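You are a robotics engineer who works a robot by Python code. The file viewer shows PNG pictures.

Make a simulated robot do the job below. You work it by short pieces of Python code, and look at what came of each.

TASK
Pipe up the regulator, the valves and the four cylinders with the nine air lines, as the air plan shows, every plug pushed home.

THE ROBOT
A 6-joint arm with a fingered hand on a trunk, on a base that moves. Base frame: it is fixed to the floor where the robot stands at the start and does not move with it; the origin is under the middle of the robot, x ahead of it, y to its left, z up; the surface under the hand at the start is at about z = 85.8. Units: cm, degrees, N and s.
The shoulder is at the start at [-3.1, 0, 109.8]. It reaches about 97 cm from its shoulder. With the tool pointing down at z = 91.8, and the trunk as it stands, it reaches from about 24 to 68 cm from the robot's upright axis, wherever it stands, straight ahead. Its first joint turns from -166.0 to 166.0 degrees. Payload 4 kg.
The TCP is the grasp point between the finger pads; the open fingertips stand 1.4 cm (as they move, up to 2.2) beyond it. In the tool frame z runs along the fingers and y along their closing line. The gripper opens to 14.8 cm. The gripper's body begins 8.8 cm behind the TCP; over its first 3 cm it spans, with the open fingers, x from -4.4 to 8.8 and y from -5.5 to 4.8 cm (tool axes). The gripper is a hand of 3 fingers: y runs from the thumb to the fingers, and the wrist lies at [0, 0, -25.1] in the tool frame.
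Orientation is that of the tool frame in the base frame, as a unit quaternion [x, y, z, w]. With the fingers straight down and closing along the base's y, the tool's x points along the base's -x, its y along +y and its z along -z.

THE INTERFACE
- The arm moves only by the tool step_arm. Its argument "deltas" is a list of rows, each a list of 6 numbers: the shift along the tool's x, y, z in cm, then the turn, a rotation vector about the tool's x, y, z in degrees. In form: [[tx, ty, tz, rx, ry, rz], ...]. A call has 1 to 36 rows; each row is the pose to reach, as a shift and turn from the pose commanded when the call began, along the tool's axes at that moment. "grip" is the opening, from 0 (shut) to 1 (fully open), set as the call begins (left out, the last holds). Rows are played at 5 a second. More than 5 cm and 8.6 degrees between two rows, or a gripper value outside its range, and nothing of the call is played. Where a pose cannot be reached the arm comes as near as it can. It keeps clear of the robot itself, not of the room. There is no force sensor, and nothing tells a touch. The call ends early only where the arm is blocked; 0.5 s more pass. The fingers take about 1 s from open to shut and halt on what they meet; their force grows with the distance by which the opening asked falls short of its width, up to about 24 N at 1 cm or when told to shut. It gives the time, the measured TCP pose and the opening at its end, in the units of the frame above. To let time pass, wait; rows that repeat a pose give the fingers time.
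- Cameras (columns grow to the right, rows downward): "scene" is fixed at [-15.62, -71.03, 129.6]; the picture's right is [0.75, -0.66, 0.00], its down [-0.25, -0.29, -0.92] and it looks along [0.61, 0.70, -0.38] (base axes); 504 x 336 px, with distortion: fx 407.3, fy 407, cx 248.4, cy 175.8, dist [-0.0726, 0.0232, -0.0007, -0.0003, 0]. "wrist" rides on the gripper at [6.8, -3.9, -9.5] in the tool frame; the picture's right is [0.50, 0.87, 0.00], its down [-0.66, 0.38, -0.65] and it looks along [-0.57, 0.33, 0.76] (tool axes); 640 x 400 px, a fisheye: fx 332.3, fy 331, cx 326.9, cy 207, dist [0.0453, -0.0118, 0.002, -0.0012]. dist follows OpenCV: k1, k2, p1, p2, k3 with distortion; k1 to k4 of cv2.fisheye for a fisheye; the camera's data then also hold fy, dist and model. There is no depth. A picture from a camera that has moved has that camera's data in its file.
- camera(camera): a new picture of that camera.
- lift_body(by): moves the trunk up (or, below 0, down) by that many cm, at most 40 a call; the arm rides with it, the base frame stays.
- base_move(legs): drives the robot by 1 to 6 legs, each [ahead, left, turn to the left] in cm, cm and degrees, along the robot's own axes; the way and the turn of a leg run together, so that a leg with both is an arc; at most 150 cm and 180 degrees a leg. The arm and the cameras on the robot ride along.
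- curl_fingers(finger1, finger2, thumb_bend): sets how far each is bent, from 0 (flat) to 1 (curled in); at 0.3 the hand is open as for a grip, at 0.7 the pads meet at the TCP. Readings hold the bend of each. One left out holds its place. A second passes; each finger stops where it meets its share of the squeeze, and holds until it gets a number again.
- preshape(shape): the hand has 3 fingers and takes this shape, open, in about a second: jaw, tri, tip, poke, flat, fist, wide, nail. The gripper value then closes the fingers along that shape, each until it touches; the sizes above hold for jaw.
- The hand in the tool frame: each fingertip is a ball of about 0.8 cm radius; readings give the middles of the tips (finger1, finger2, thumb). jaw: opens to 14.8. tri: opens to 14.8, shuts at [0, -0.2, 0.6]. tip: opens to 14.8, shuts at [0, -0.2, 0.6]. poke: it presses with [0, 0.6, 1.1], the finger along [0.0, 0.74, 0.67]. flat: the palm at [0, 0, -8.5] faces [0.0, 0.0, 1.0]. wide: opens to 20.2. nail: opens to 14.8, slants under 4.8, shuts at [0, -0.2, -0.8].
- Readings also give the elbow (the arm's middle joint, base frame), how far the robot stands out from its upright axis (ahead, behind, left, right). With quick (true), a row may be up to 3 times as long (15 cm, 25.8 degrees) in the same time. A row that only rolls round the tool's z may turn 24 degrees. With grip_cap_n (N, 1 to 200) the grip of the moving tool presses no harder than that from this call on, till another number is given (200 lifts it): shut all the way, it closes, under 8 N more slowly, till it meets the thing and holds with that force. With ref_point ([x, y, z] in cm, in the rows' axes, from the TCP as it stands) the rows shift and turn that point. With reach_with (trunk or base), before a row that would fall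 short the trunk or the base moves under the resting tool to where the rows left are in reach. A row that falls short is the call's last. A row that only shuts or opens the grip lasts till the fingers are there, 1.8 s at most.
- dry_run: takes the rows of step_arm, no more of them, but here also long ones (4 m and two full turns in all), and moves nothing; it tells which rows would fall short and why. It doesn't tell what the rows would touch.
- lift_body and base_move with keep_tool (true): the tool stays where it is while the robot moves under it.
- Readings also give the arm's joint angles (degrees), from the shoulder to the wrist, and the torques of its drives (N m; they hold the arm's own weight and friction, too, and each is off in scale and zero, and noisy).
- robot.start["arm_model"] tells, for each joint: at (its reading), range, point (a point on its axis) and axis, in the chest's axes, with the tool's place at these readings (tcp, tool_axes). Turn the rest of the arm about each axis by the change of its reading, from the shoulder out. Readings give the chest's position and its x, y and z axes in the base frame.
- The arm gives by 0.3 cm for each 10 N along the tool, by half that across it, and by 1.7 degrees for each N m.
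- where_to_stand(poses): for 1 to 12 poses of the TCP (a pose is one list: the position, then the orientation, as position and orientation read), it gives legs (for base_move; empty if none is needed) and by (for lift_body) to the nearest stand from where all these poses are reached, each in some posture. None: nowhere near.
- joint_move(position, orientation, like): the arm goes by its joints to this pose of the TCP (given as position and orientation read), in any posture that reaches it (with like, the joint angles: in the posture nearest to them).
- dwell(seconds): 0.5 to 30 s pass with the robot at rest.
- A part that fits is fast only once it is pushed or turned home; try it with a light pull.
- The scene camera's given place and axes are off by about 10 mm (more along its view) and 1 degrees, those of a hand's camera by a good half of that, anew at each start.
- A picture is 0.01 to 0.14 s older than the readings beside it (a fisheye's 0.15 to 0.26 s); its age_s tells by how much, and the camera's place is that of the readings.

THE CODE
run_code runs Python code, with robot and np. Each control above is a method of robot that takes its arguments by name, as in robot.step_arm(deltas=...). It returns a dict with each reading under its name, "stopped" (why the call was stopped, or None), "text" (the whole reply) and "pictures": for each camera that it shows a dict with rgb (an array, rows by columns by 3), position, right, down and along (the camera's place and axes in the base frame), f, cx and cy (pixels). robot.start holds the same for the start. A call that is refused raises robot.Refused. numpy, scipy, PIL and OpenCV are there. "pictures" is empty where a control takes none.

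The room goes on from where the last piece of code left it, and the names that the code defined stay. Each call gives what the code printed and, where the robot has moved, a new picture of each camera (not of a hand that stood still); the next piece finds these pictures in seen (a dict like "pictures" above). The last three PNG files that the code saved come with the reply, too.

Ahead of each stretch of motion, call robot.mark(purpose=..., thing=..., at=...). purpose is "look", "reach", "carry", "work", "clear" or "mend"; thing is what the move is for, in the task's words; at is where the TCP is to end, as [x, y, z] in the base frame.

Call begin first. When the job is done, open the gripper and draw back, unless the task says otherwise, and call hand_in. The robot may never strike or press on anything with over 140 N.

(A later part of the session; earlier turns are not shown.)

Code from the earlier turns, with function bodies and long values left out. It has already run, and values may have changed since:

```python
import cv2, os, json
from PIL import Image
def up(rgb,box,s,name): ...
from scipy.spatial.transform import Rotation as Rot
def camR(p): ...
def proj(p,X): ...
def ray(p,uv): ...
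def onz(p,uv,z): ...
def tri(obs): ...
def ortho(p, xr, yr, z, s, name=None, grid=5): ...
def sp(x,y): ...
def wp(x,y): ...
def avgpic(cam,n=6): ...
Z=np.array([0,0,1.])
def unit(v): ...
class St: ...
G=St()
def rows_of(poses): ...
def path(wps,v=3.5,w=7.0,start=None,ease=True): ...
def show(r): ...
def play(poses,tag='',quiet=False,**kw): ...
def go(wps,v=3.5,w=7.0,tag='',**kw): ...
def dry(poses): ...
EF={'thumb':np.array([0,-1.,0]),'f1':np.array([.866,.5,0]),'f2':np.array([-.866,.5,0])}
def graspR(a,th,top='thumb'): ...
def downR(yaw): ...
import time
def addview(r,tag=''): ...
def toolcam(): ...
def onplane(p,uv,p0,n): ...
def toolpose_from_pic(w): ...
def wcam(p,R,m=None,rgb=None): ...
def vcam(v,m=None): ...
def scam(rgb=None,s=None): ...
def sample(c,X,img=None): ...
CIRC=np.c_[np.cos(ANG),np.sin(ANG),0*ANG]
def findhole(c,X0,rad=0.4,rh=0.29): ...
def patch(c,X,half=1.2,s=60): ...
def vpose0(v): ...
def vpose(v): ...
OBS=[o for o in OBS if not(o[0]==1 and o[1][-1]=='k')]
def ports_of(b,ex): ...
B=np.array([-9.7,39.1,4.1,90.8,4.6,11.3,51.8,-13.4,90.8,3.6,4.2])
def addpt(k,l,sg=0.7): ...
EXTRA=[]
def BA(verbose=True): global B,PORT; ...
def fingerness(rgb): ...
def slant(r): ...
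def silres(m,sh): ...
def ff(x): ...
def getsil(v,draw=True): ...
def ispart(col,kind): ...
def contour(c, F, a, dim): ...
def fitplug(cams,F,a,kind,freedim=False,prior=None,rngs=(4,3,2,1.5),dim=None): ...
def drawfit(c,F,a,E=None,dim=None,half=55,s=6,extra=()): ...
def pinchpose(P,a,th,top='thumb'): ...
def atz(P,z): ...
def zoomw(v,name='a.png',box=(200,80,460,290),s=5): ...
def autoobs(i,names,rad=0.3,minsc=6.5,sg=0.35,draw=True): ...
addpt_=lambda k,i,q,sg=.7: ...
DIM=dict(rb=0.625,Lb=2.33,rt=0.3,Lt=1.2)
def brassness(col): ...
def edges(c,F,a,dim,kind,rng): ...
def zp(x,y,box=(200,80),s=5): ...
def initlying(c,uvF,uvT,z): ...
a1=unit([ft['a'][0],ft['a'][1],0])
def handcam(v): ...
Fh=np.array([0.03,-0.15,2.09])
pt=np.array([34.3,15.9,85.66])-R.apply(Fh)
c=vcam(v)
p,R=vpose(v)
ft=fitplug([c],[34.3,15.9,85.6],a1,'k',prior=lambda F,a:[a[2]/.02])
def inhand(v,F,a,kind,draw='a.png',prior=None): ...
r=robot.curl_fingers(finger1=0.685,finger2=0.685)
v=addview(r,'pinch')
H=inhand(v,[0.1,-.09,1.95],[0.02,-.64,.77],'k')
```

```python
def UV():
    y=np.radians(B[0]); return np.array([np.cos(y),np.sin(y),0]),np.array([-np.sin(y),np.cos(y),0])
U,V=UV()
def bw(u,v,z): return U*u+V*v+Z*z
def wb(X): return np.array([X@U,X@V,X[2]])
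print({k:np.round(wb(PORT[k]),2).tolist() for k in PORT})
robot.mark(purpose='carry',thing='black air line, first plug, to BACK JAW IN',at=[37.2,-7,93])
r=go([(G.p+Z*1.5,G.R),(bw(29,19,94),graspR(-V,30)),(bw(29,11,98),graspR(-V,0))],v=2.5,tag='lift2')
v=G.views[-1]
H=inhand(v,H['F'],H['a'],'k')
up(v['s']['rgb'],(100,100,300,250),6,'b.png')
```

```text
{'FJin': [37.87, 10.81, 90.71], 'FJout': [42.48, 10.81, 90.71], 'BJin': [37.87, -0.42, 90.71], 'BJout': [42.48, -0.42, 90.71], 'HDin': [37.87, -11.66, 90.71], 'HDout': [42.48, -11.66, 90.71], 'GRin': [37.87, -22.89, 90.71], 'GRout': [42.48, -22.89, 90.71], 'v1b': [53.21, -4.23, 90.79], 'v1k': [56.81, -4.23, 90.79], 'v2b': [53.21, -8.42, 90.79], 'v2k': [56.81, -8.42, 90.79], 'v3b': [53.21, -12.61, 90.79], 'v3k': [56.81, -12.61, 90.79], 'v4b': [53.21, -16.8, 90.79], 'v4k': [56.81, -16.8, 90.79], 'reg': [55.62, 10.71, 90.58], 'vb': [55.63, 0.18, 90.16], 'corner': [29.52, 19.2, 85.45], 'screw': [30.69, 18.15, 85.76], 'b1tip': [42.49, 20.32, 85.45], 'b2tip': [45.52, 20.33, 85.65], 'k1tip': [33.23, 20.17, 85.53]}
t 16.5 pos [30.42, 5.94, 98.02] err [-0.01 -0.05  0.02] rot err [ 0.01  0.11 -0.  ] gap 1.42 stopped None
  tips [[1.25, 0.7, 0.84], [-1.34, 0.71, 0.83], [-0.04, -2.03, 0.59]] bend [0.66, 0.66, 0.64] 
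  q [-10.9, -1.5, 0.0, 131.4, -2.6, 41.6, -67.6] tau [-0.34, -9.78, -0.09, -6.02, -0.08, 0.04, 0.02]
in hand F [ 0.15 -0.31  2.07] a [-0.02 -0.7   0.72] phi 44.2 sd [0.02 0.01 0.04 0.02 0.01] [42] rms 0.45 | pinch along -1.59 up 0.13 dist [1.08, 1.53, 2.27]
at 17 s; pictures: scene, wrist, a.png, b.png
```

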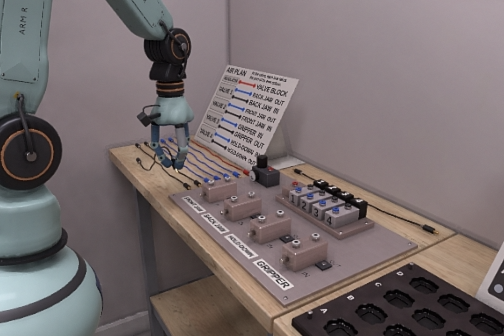

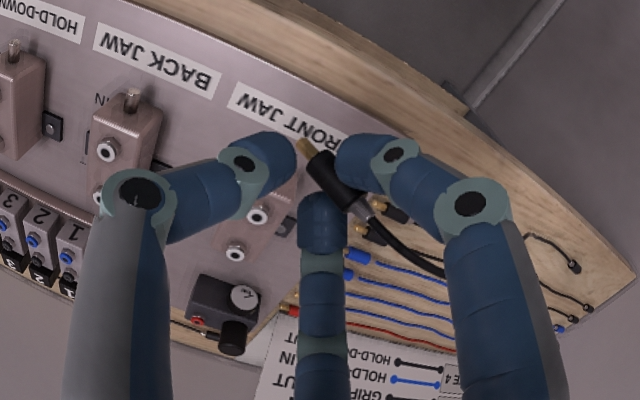

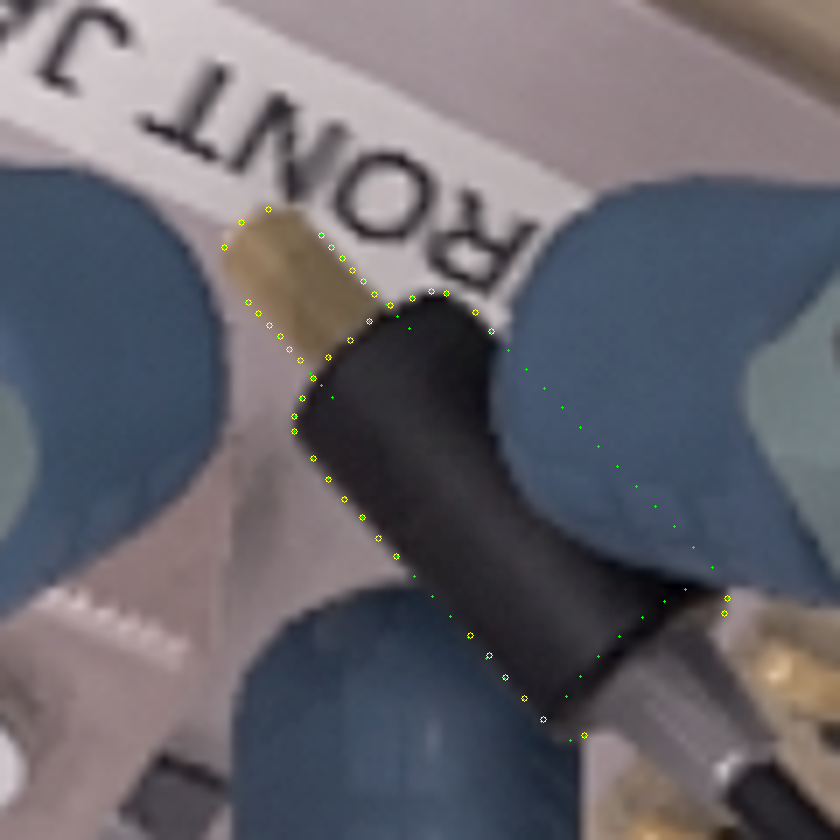

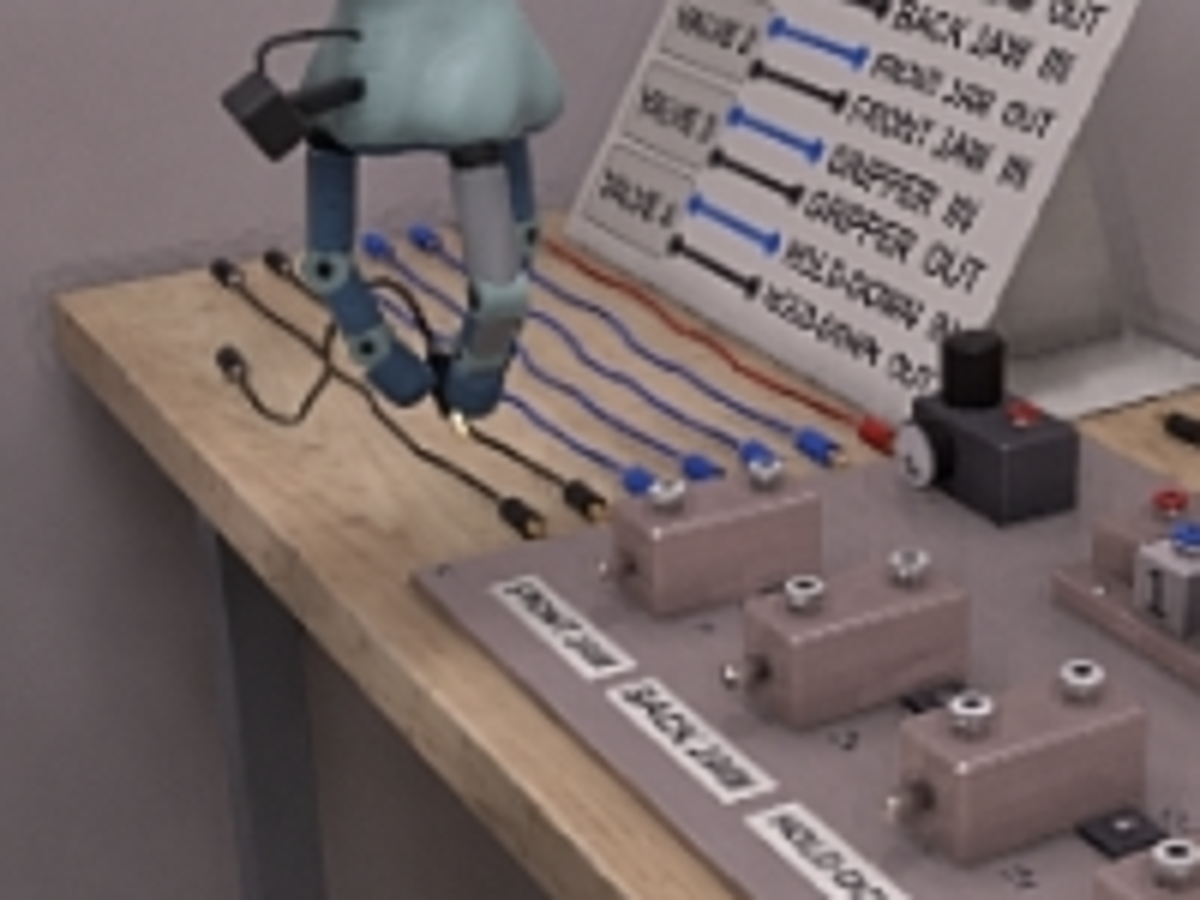

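```python
def insR(a,lean,top='thumb'):
    # plug axis a (tool) -> straight down; the wrist leans toward horizontal direction 'lean'
    a=unit(a); e=unit(EF[top]); e=unit(e-a*(e@a)); l=unit([lean[0],lean[1],0])
    return Rot.from_matrix(np.c_[-Z,l,np.cross(-Z,l)]@np.c_[a,e,np.cross(a,e)].T)
def tippose(H,X,lean,top='thumb',R=None):
    R=insR(H['a'],lean,top) if R is None else R
    return np.asarray(X,float)-R.apply(H['F']+H['a']*DIM['Lt']),R
i=len(G.views)-1
t1=autoobs(i,['BJin','HDin','FJin','FJout','reg','v1b','v2b','v3b'],.5)
tp=tippose(H,PORT['BJin']+Z*3,-V)
print(dry([tp]))
r=go([(bw(32,2,98),graspR(-V,-25)),tp],v=2.5,tag='preins')
v=G.views[-1]
H=inhand(v,H['F'],H['a'],'k')
t2=autoobs(len(G.views)-1,['BJin','BJout','FJin','FJout','reg','vb','v1b'],.6)
Image.fromarray(np.vstack([t1,t2])).save('b.png')
up(v['s']['rgb'],(120,120,320,270),6,'c.png')
```

```text
every row is in reach
fingertips at the last pose, as now bent (base frame): [[36.1, -6.8, 96.5], [38.7, -7.2, 96.5], [37.1, -9.0, 94.8]]
t 19.0 pos [37.23, -8.1, 96.58] err [-0.03 -0.11 -0.03] rot err [ 0.06  0.24 -0.28] gap 1.42 stopped None
  tips [[1.25, 0.7, 0.84], [-1.34, 0.71, 0.83], [-0.04, -2.03, 0.59]] bend [0.66, 0.66, 0.64] 
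  q [34.5, 23.2, 0.0, 113.2, 46.4, 69.9, -146.1] tau [0.83, -16.08, 0.01, -5.11, 0.45, 0.54, 0.1]
in hand F [ 0.15 -0.44  1.98] a [-0.02 -0.77  0.63] phi 50.7 sd [0.02 0.02 0.04 0.02 0.02] [41] rms 0.39 | pinch along -1.61 up 0.16 dist [1.08, 1.53, 2.09]
at 19 s; pictures: scene, wrist, a.png, b.png, c.png
```

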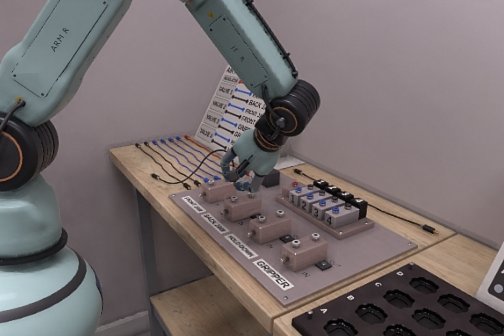

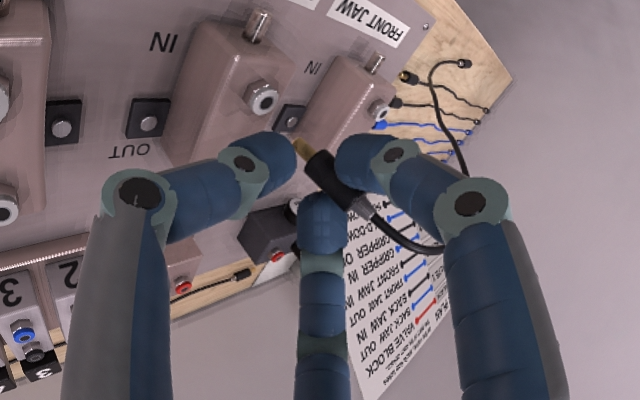

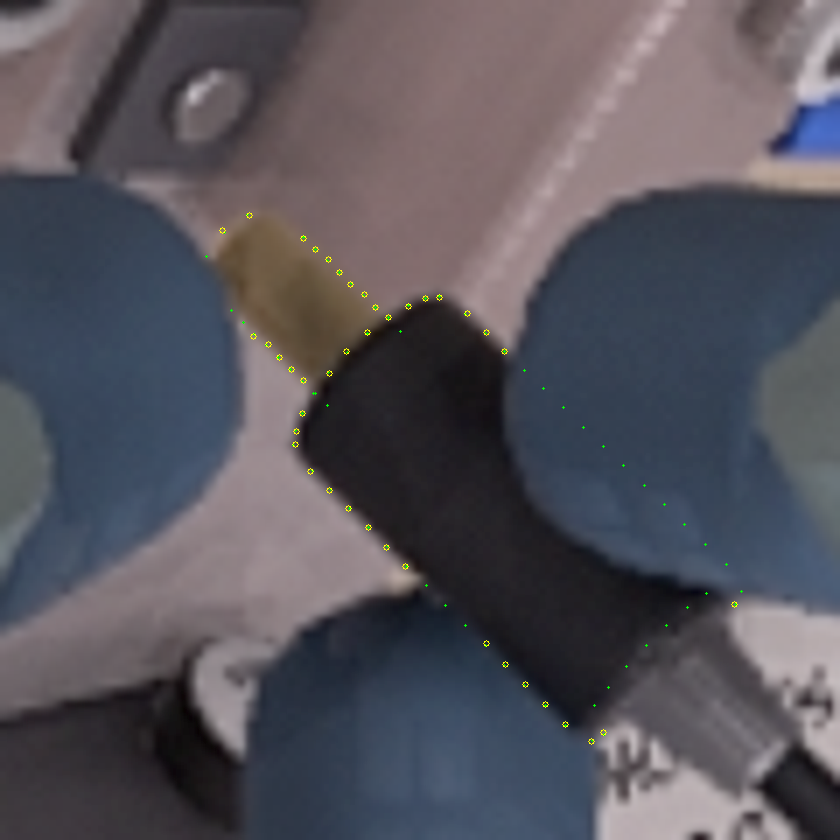

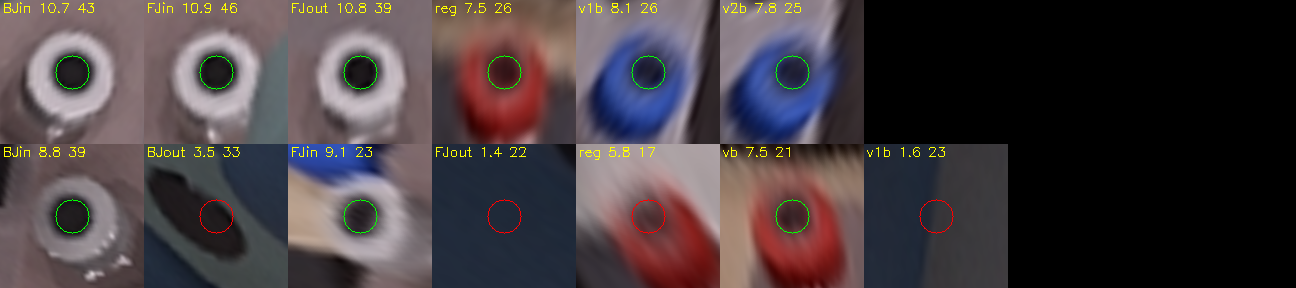

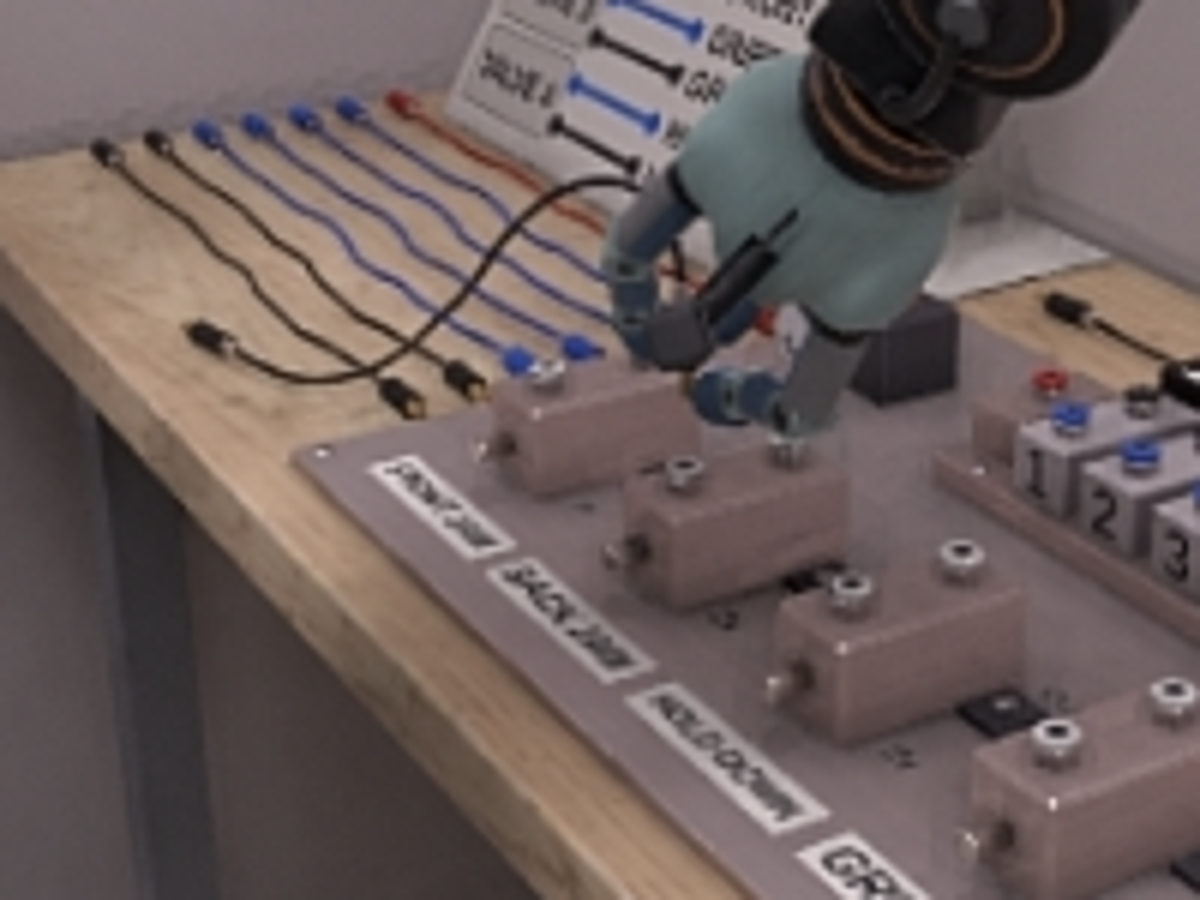

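```python
t2=autoobs(len(G.views)-1,['v3b','v3k','HDout'],.6)
BA()
r=robot.curl_fingers(thumb_bend=0.705); show(r); v=addview(r,'thumb')
Image.fromarray(t2).save('b.png')
zoomw(v,'c.png',(250,90,410,250),7)
```

```text
cost 35.09920750079271 190 
mount [-0.13  0.17  0.26 -0.11 -0.07 -0.2 ] sd [0.08 0.06 0.07 0.09 0.13 0.11] 
scene [ 0.29  0.12 -0.49  0.42 -0.55 -0.37] 
board [ -9.55  39.12   4.33  90.76   4.62  11.23  51.75 -13.06  90.85   3.57   4.19] sd [0.12 0.08 0.04 0.06 0.02 0.03 0.1  0.08 0.07 0.08 0.02]
{'reg': [56.61, 1.27, 90.65], 'vb': [54.86, -9.1, 90.24], 'corner': [32.3, 13.97, 85.49], 'screw': [33.27, 12.74, 85.8], 'b1tip': [45.26, 12.92, 85.51], 'b2tip': [48.25, 12.43, 85.71], 'k1tip': [36.11, 14.32, 85.58]}
0 [-0.04  0.02  0.05  0.05  0.02 -0.05] max px (0.71, 'screw')
1 [ 0.05  0.   -0.06  0.05 -0.02  0.02] max px (0.83, 'b1tip')
2 [-0.09 -0.01 -0.03 -0.07  0.11  0.09] max px (0.67, 'corner')
3 [ 0.05 -0.01  0.07 -0.04 -0.04 -0.  ] max px (1.04, 'corner')
12 [-0.02  0.01 -0.02  0.03  0.03  0.04] max px (0.12, 'reg')
13 [ 0.04 -0.01 -0.01 -0.01 -0.03 -0.09] max px (6.69, 'v3k')
t 21.5 pos [37.27, -8.08, 96.56] err [ 0.01 -0.09 -0.05] rot err [-0.08  0.3  -0.38] gap 0.49 stopped None
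  tips [[1.17, 0.78, 0.76], [-1.16, 0.69, 0.83], [0.0, -0.91, 0.58]] bend [0.66, 0.66, 0.7] 
  q [34.5, 23.1, 0.0, 113.2, 46.5, 69.8, -146.0] tau [1.23, -16.98, -0.3, -4.6, 0.33, 0.55, 0.04]
at 22 s; pictures: scene, wrist, b.png, c.png
```

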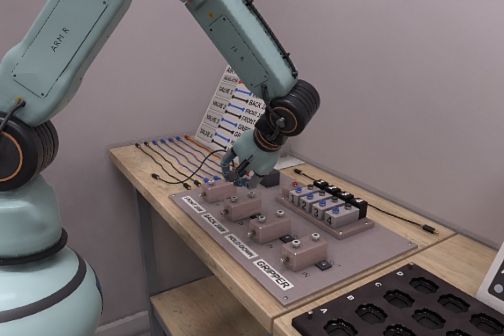

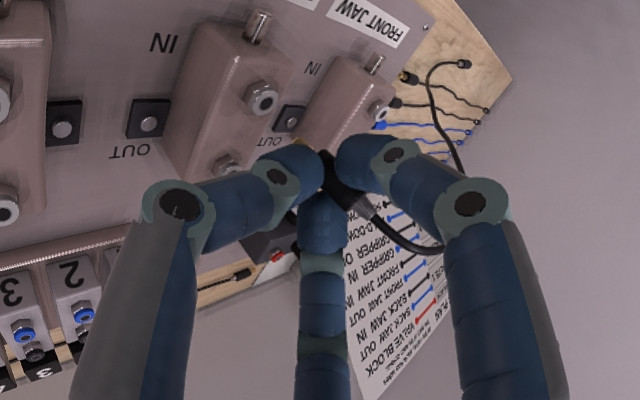

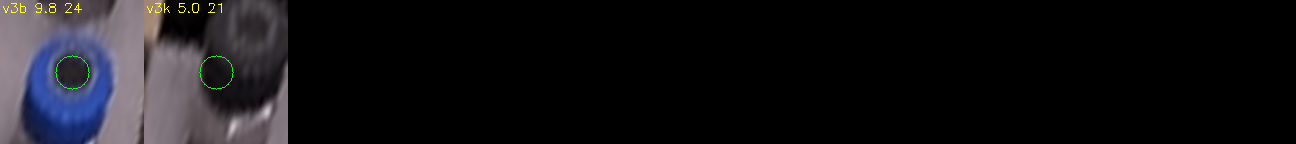

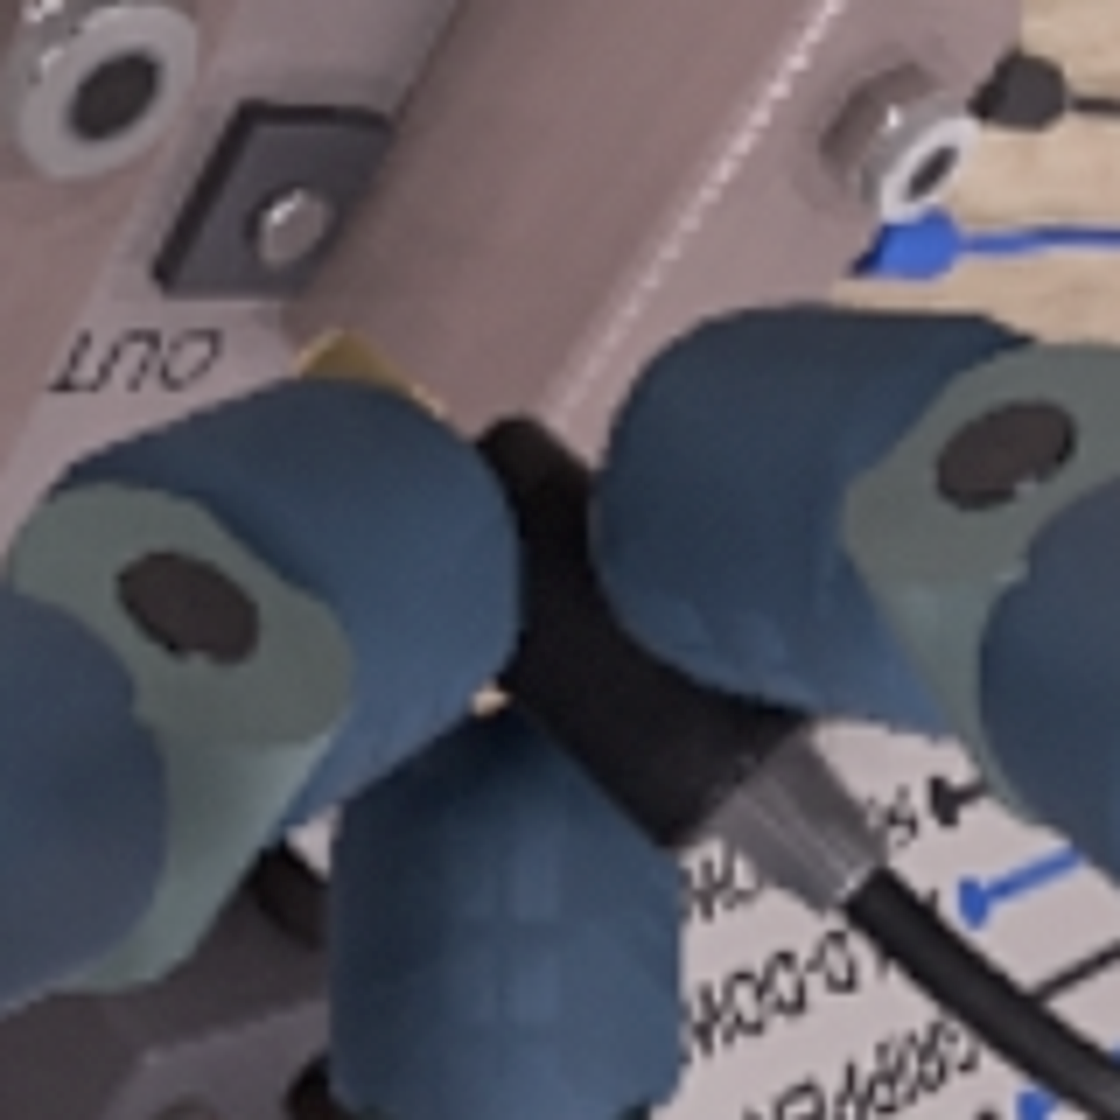

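```python
OBS[:]=[o for o in OBS if not(o[0]==13 and o[1]=='v3k')]; BA(False)
def hingeprior(H0,ax=np.array([1.,0,0]),al=1.6,sp=0.06,sa=0.02):
    P0=H0['F']-H0['a']*al
    def pr(F,a): return np.r_[(F-a*al-P0)/sp,(a@ax-H0['a']@ax)/sa]
    return pr
def refit(v,H0,kind,dphis=range(-30,16,3),draw='a.png',sp=0.06,al=1.6,ax=np.array([1.,0,0])):
    ch=handcam(v); P0=H0['F']-H0['a']*al; best=[]
    for dp in dphis:
        a=Rot.from_rotvec(ax*np.radians(dp)).apply(H0['a']); e=edges(ch,P0+a*al,a,DIM,kind,2.0)
        uv=proj(ch,contour(ch,P0+a*al,a,DIM)[0]); best.append((sum(np.exp(-.5*((uv[q[0]]-q[1])@q[2])**2) for q in e),dp,a))
    best.sort(key=lambda t:-t[0]); a=best[0][2]
    ft=fitplug([ch],P0+a*al,a,kind,prior=hingeprior(H0,ax,al,sp),rngs=(2.5,2,1.5))
    print('refit',[(round(b[0],1),b[1]) for b in best[:3]],'F',ft['F'],'a',ft['a'],'phi %.1f'%np.degrees(np.arccos(ft['a'][2])),'pinch shift',ft['F']-ft['a']*al-P0,'sd',ft['sd'],ft['n'],'rms %.2f'%ft['rms'])
    if draw: Image.fromarray(drawfit(ch,ft['F'],ft['a'],ft['E'][0],ft['dim'],60,7)).save(draw)
    return ft
H=inhand(G.views[13],H['F'],H['a'],'k',None)
H2=refit(G.views[-1],H,'k')
```

```text
in hand F [ 0.18 -0.46  1.96] a [-0.02 -0.77  0.63] phi 50.7 sd [0.02 0.02 0.04 0.02 0.02] [41] rms 0.39 | pinch along -1.61 up 0.13 dist [1.05, 1.55, 2.06]
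refit [(np.float64(17.7), 0), (np.float64(12.6), 3), (np.float64(12.1), -3)] F [ 0.18 -0.45  1.98] a [-0.01 -0.78  0.62] phi 51.7 pinch shift [-0.01  0.03  0.04] sd [0.03 0.02 0.05 0.02 0.02] [19] rms 0.37
at 22 s; pictures: a.png
```

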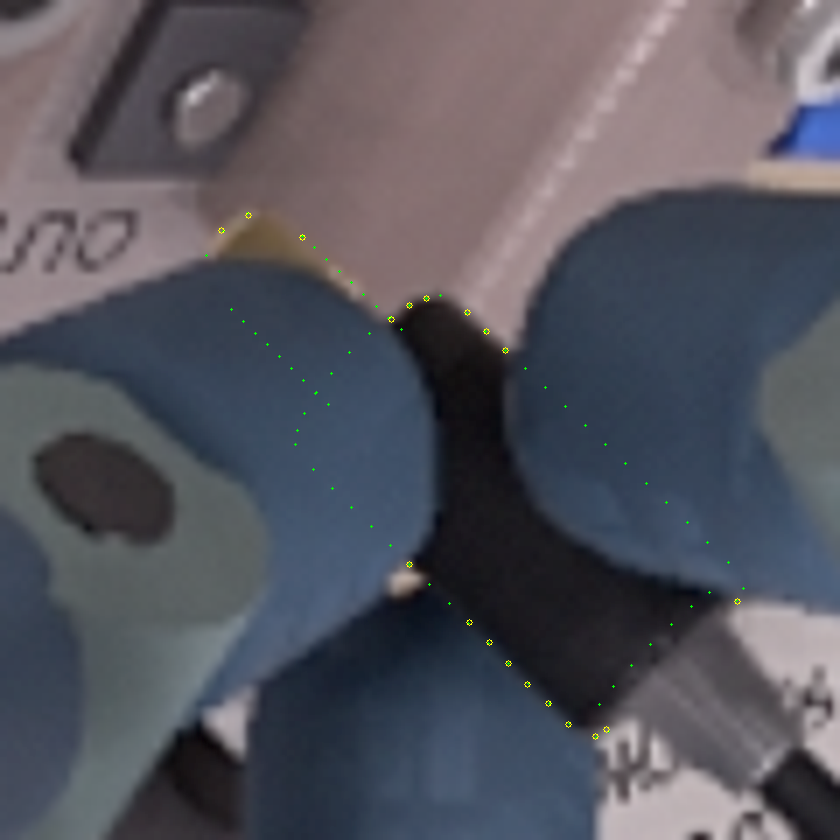

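```python
EXTRA.append(lambda m,P:(m[0]+0.31)/0.05); BA()
H=inhand(G.views[13],H['F'],H['a'],'k',None)
r=robot.curl_fingers(thumb_bend=0.722); show(r); v=addview(r,'thumb2')
H2=refit(v,H,'k',dphis=range(-39,16,3),sp=.1)
```

```text
cost 16.262164915686768 189 
mount [-0.26  0.24  0.32 -0.08  0.03 -0.18] sd [0.05 0.04 0.06 0.09 0.12 0.11] 
scene [ 0.49  0.28 -0.58  0.44 -0.51 -0.37] 
board [ -9.58  39.2    4.36  90.72   4.6   11.21  51.79 -13.    90.8    3.59   4.18] sd [0.12 0.06 0.04 0.05 0.02 0.03 0.1  0.07 0.07 0.07 0.02]
{'reg': [56.65, 1.29, 90.6], 'vb': [54.89, -9.05, 90.19], 'corner': [32.4, 13.98, 85.47], 'screw': [33.37, 12.76, 85.79], 'b1tip': [45.33, 12.92, 85.48], 'b2tip': [48.31, 12.43, 85.68], 'k1tip': [36.2, 14.33, 85.56]}
0 [-0.03  0.02  0.04  0.05  0.02 -0.06] max px (0.73, 'screw')
1 [ 0.06  0.02 -0.05  0.04 -0.03  0.04] max px (0.81, 'b1tip')
2 [-0.09 -0.02 -0.01 -0.07  0.11  0.09] max px (0.68, 'corner')
3 [ 0.05 -0.02  0.1  -0.06 -0.05 -0.  ] max px (1.01, 'corner')
12 [-0.02  0.02 -0.01  0.02  0.    0.03] max px (0.11, 'reg')
13 [ 0.02 -0.02 -0.05  0.02 -0.   -0.09] max px (0.22, 'FJin')
in hand F [ 0.06 -0.4   2.03] a [-0.02 -0.77  0.63] phi 50.7 sd [0.02 0.02 0.04 0.02 0.02] [41] rms 0.39 | pinch along -1.61 up 0.22 dist [1.18, 1.45, 2.15]
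t 22.4 pos [37.27, -8.08, 96.57] err [ 0.01 -0.09 -0.04] rot err [-0.08  0.3  -0.38] gap 0.12 stopped None
  tips [[1.17, 0.78, 0.76], [-1.16, 0.69, 0.83], [-0.05, -0.05, 0.16]] bend [0.66, 0.66, 0.73] 
  q [34.5, 23.1, 0.0, 113.2, 46.5, 69.8, -146.0] tau [1.41, -16.91, -0.25, -4.92, 0.35, 0.54, 0.07]
refit [(np.float64(18.4), 0), (np.float64(12.7), -3), (np.float64(9.3), 15)] F [ 0.05 -0.34  2.1 ] a [-0.02 -0.78  0.63] phi 50.9 pinch shift [-0.01  0.07  0.07] sd [0.03 0.02 0.05 0.02 0.01] [28] rms 0.61
at 22 s; pictures: scene, wrist, a.png
```

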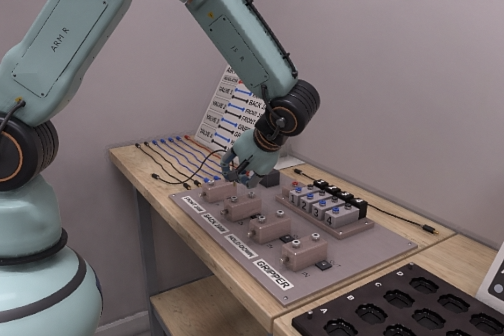

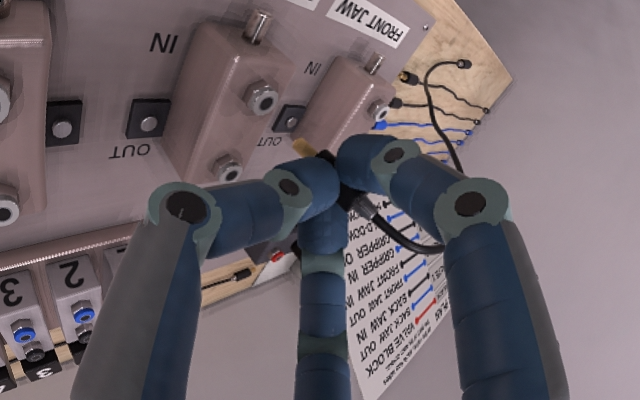

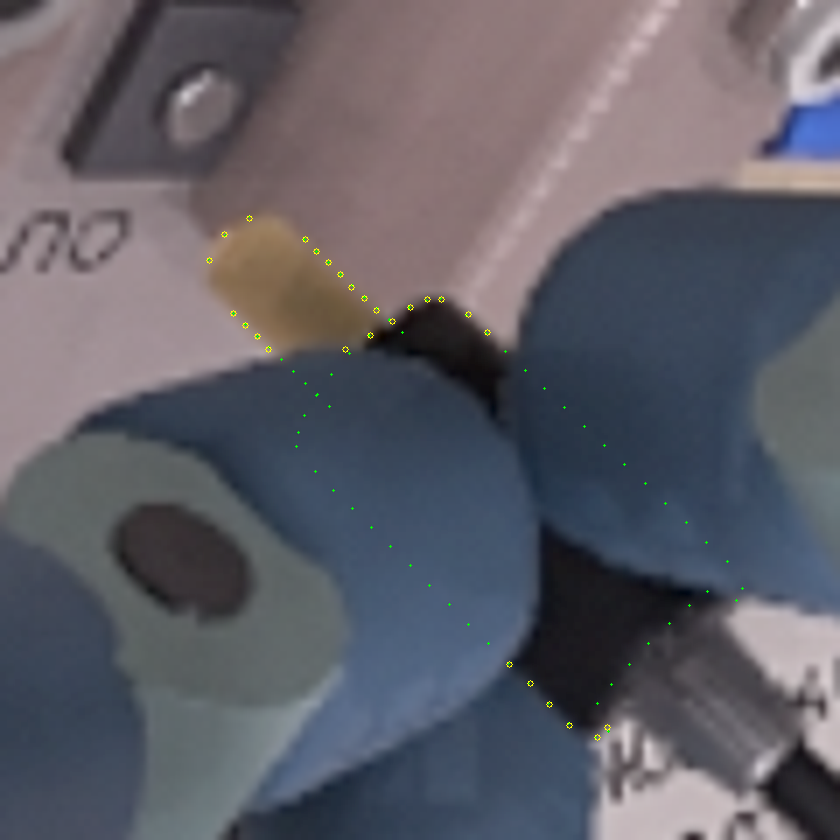

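```python
H=H2
def tipnow(v,H):
    p,R=vpose(v); return p+R.apply(H['F']+H['a']*DIM['Lt']),R.apply(H['a'])
def relgoal(v,p_des,R_des):
    # command that brings the measured pose of view v to the desired one
    p,R=vpose(v); return G.p+(p_des-p), R_des*R.inv()*G.R
def portview(name,H,kind,box=60):
    v=G.views[-1]; i=len(G.views)-1; c=vcam(v); T,a=tipnow(v,H)
    print('tip-port (u,v,z)',wb(T-PORT[name]),'axis',wb(a),'tilt %.1f'%np.degrees(np.arccos(-a[2])))
    p,R=vpose(v); im=drawfit(c,p+R.apply(H['F']),a,None,None,box,7,extra=[PORT[name]+CIRC[j]*.3 for j in range(0,36,6)])
    Image.fromarray(im).save('a.png'); return T
t=autoobs(len(G.views)-1,['BJin','BJout','FJin','vb','v2b','v3b'],.3); BA(False)
portview('BJin',H,'k')
r=go([tippose(H,PORT['BJin']+Z*0.45,-V)],v=1.2,w=4,tag='above')
v=G.views[-1]; H=refit(v,H,'k',dphis=range(-9,10,3),draw='b.png')
t=autoobs(len(G.views)-1,['BJout','FJin','vb','v2b','v3b','v1b','HDin','HDout'],.3); BA(False); Image.fromarray(t).save('c.png')
portview('BJin',H,'k')
```

```text
tip-port (u,v,z) [ 0.04 -0.26  2.84] axis [-0.   -0.12 -0.99] tilt 6.8
t 23.5 pos [37.19, -8.23, 93.94] err [-0.03 -0.13 -0.03] rot err [-0.18  0.22 -0.21] gap 0.01 stopped None
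  tips [[1.03, 0.61, 0.74], [-1.05, 0.63, 0.74], [-0.08, -0.33, 0.26]] bend [0.68, 0.67, 0.72] 
  q [36.3, 29.8, 0.0, 111.9, 50.1, 72.8, -152.4] tau [1.49, -18.43, -0.16, -3.89, 0.36, 0.52, 0.02]
refit [(np.float64(4.0), -6), (np.float64(2.9), -9), (np.float64(2.7), 0)] F [0.06 0.04 2.44] a [-0.02 -0.54  0.84] phi 32.7 pinch shift [0.01 0.   0.01] sd [0.04 0.11 0.13 0.05 0.11] [3] rms 0.19
tip-port (u,v,z) [-0.03  0.81  0.5 ] axis [-0.01  0.31 -0.95] tilt 18.0
at 24 s; pictures: scene, wrist, b.png, c.png, a.png
```

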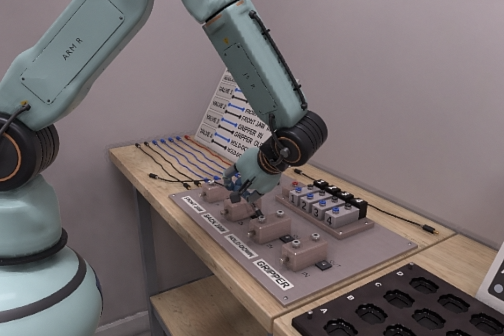

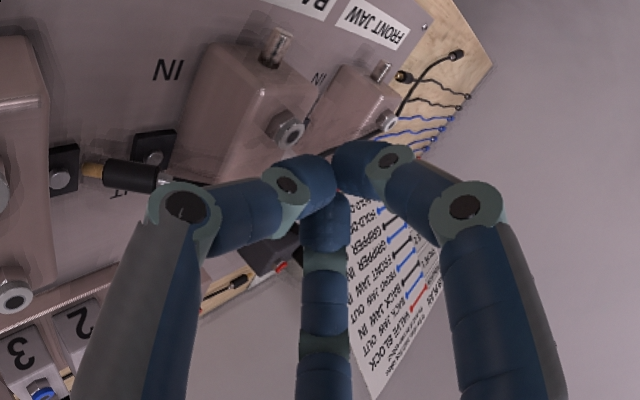

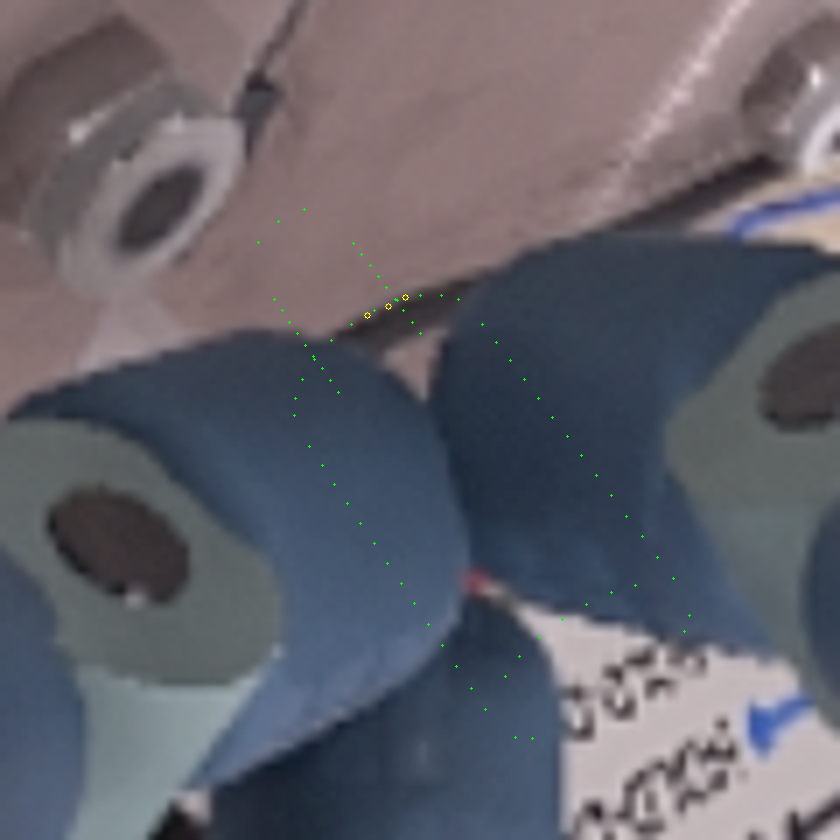

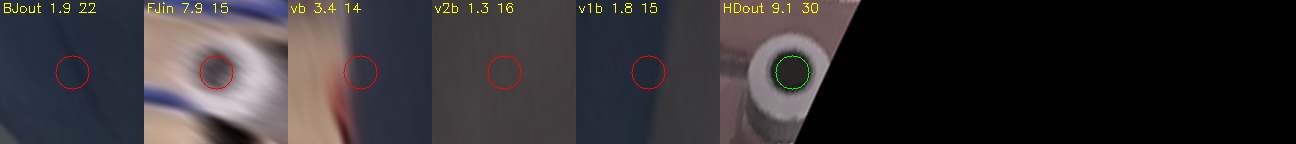

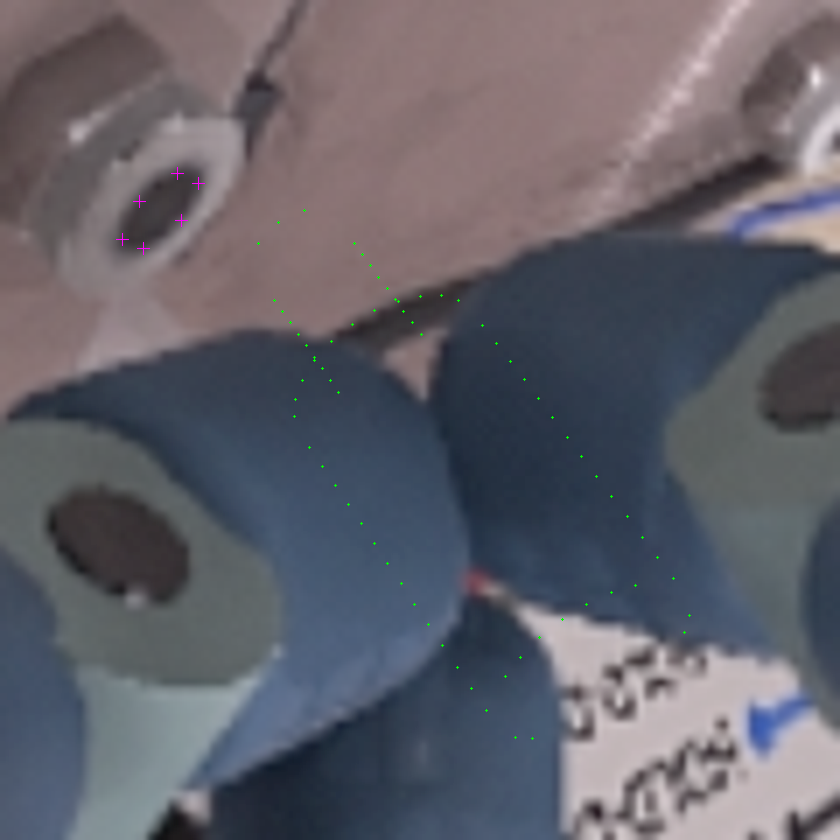

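```python
time.sleep(1)
v=addview(G.r,'dropped')
Sa,_=avgpic('scene',4)
up(Sa['rgb'],(140,140,320,260),8,'b.png')
zoomw(v,'a.png',(20,90,260,260),6)
```

```text
at 24 s; pictures: b.png, a.png
```

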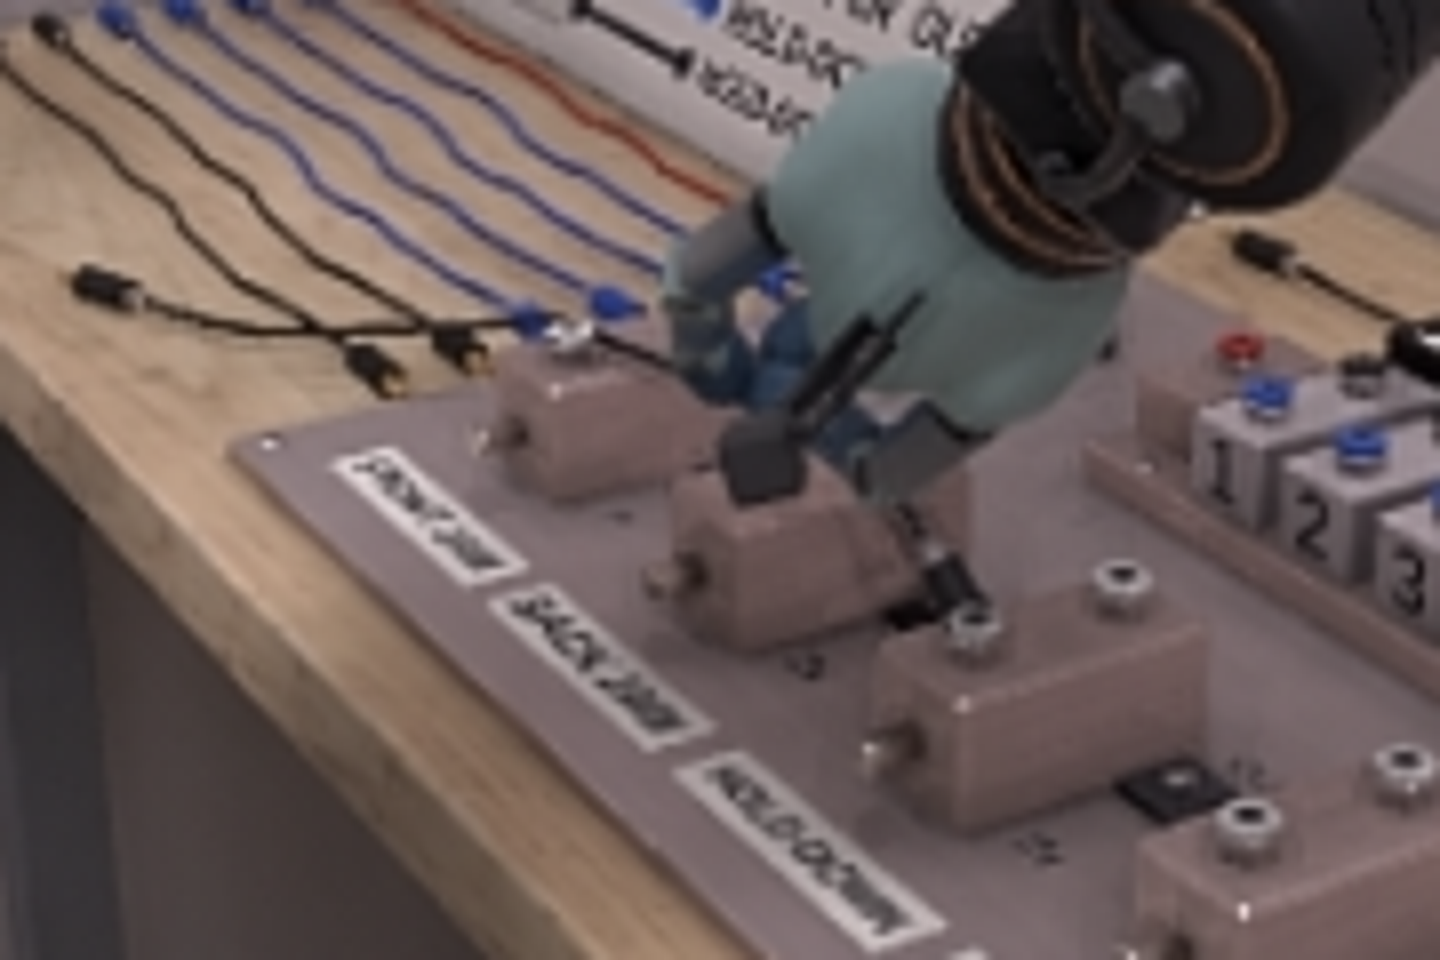

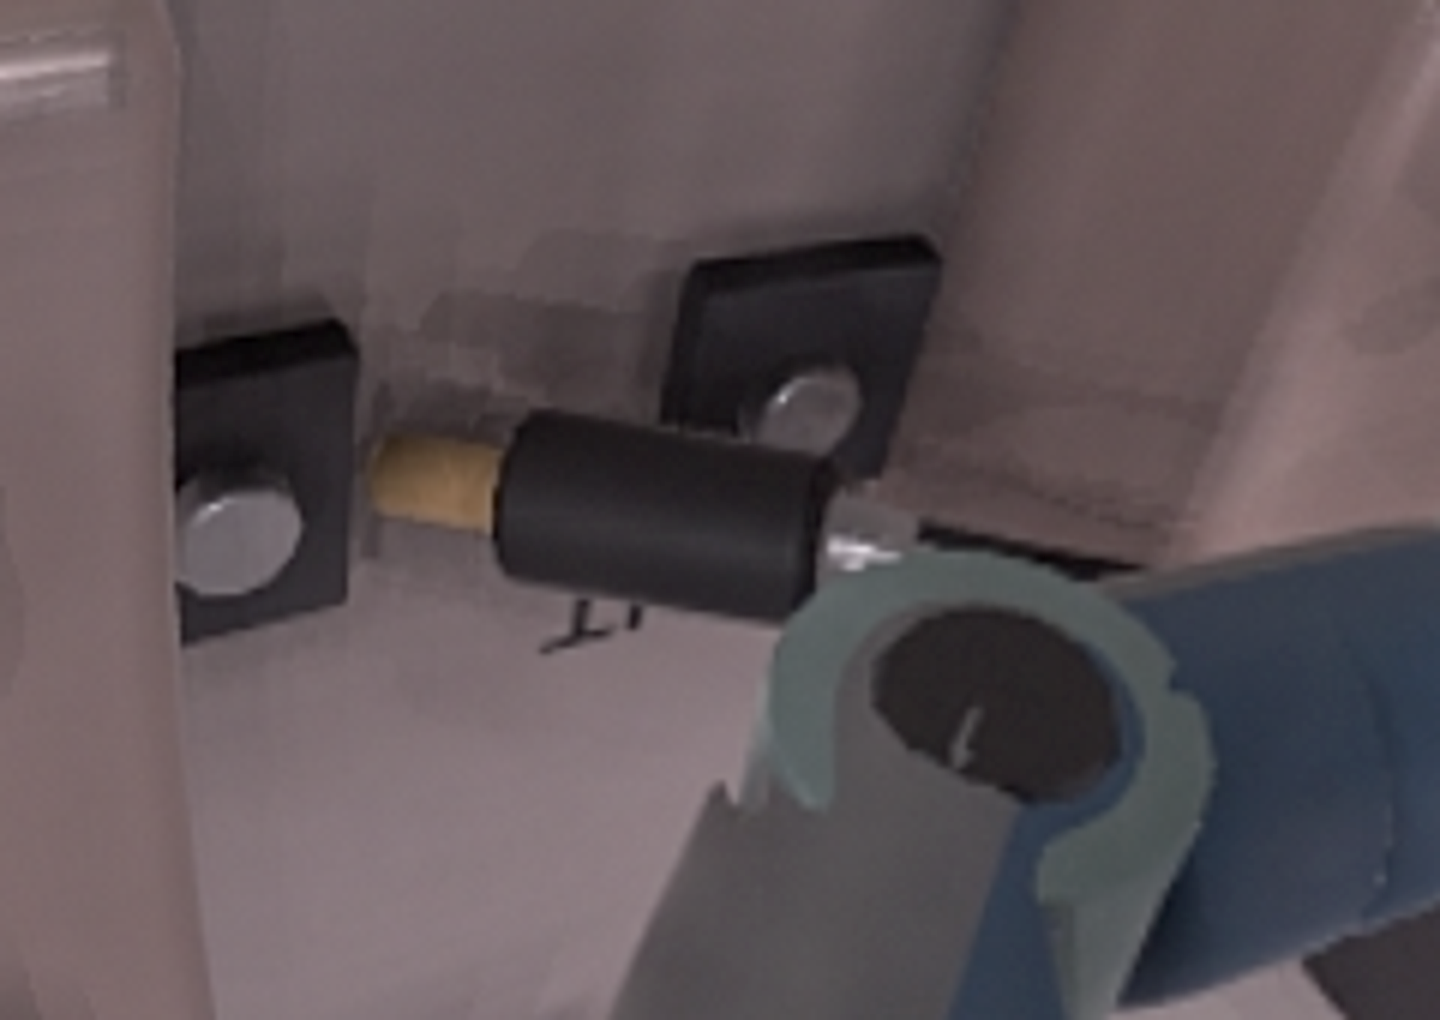

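```python
OBS[:]=[o for o in OBS if o[0]<len(G.views)-2 or True]
v=G.views[-1]; v['d']=G.views[-2].get('d',np.zeros(6)); c=vcam(v); sc_=scam(Sa['rgb'])
bx=(20,90)
Rr,e=tri([(c,zp(815,540,bx,6)),(sc_,zp(938,567,(140,140),8))]); print('rear',wb(Rr),e)
T=onz(c,zp(378,478,bx,6),86.05); a=unit(T-Rr); print(wb(T),np.linalg.norm(T-Rr))
ft=fitplug([c],T-a*1.2,a,'k'); print(wb(ft['F']),wb(ft['a']),'tip',wb(ft['F']+ft['a']*1.2),ft['sd'],ft['n'],ft['rms'])
Image.fromarray(drawfit(c,ft['F'],ft['a'],ft['E'][0],ft['dim'],70,6)).save('a.png')
def orthob(c,ur,vr,z,s,grid=2):
    us=np.arange(ur[1],ur[0],-1/s); vs=np.arange(vr[1],vr[0],-1/s)
    Gd=us[:,None,None]*U+vs[None,:,None]*V+Z*z
    uv=proj(c,Gd).astype(np.float32); im=cv2.remap(c['rgb'],uv[...,0],uv[...,1],cv2.INTER_CUBIC).copy()
    if grid:
        for x in np.arange(np.ceil(ur[0]/grid)*grid,ur[1],grid):
            r_=int(round((ur[1]-x)*s)); cv2.putText(im,'%g'%x,(2,r_+4),0,0.4,(255,255,0),1)
            for y in np.arange(np.ceil(vr[0]/grid)*grid,vr[1],grid): cv2.circle(im,(int(round((vr[1]-y)*s)),r_),1,(0,255,0),-1)
        for y in np.arange(np.ceil(vr[0]/grid)*grid,vr[1],grid): cv2.putText(im,'%g'%y,(int(round((vr[1]-y)*s))-8,12),0,0.4,(255,255,0),1)
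    return im
U,V=UV()
Image.fromarray(orthob(vcam(G.views[0]),(31,66),(-24,22),89.8,30)).save('b.png')
c1=vcam(G.views[1]); c2=vcam(G.views[2])
print('FJ top front-left corner',wb(tri([(c1,wp(855,333)),(c2,wp(377,247))])[0]),'front-right',wb(tri([(c1,wp(776,250)),(c2,wp(277,163))])[0]))
```

```text
rear [41.22 -4.83 88.59] [0.010488704910751524, 0.010488704910746159]
[42.26 -7.04 86.05] 3.525840360560302
[42.28 -6.01 86.54] [ 0.24 -0.66 -0.71] tip [42.56 -6.81 85.69] [0.19 0.05 0.18 0.03 0.01] [34] 0.3452676713706468
FJ top front-left corner [36.61 12.29 89.32] front-right [36.21  8.94 89.67]
at 24 s; pictures: a.png, b.png
```

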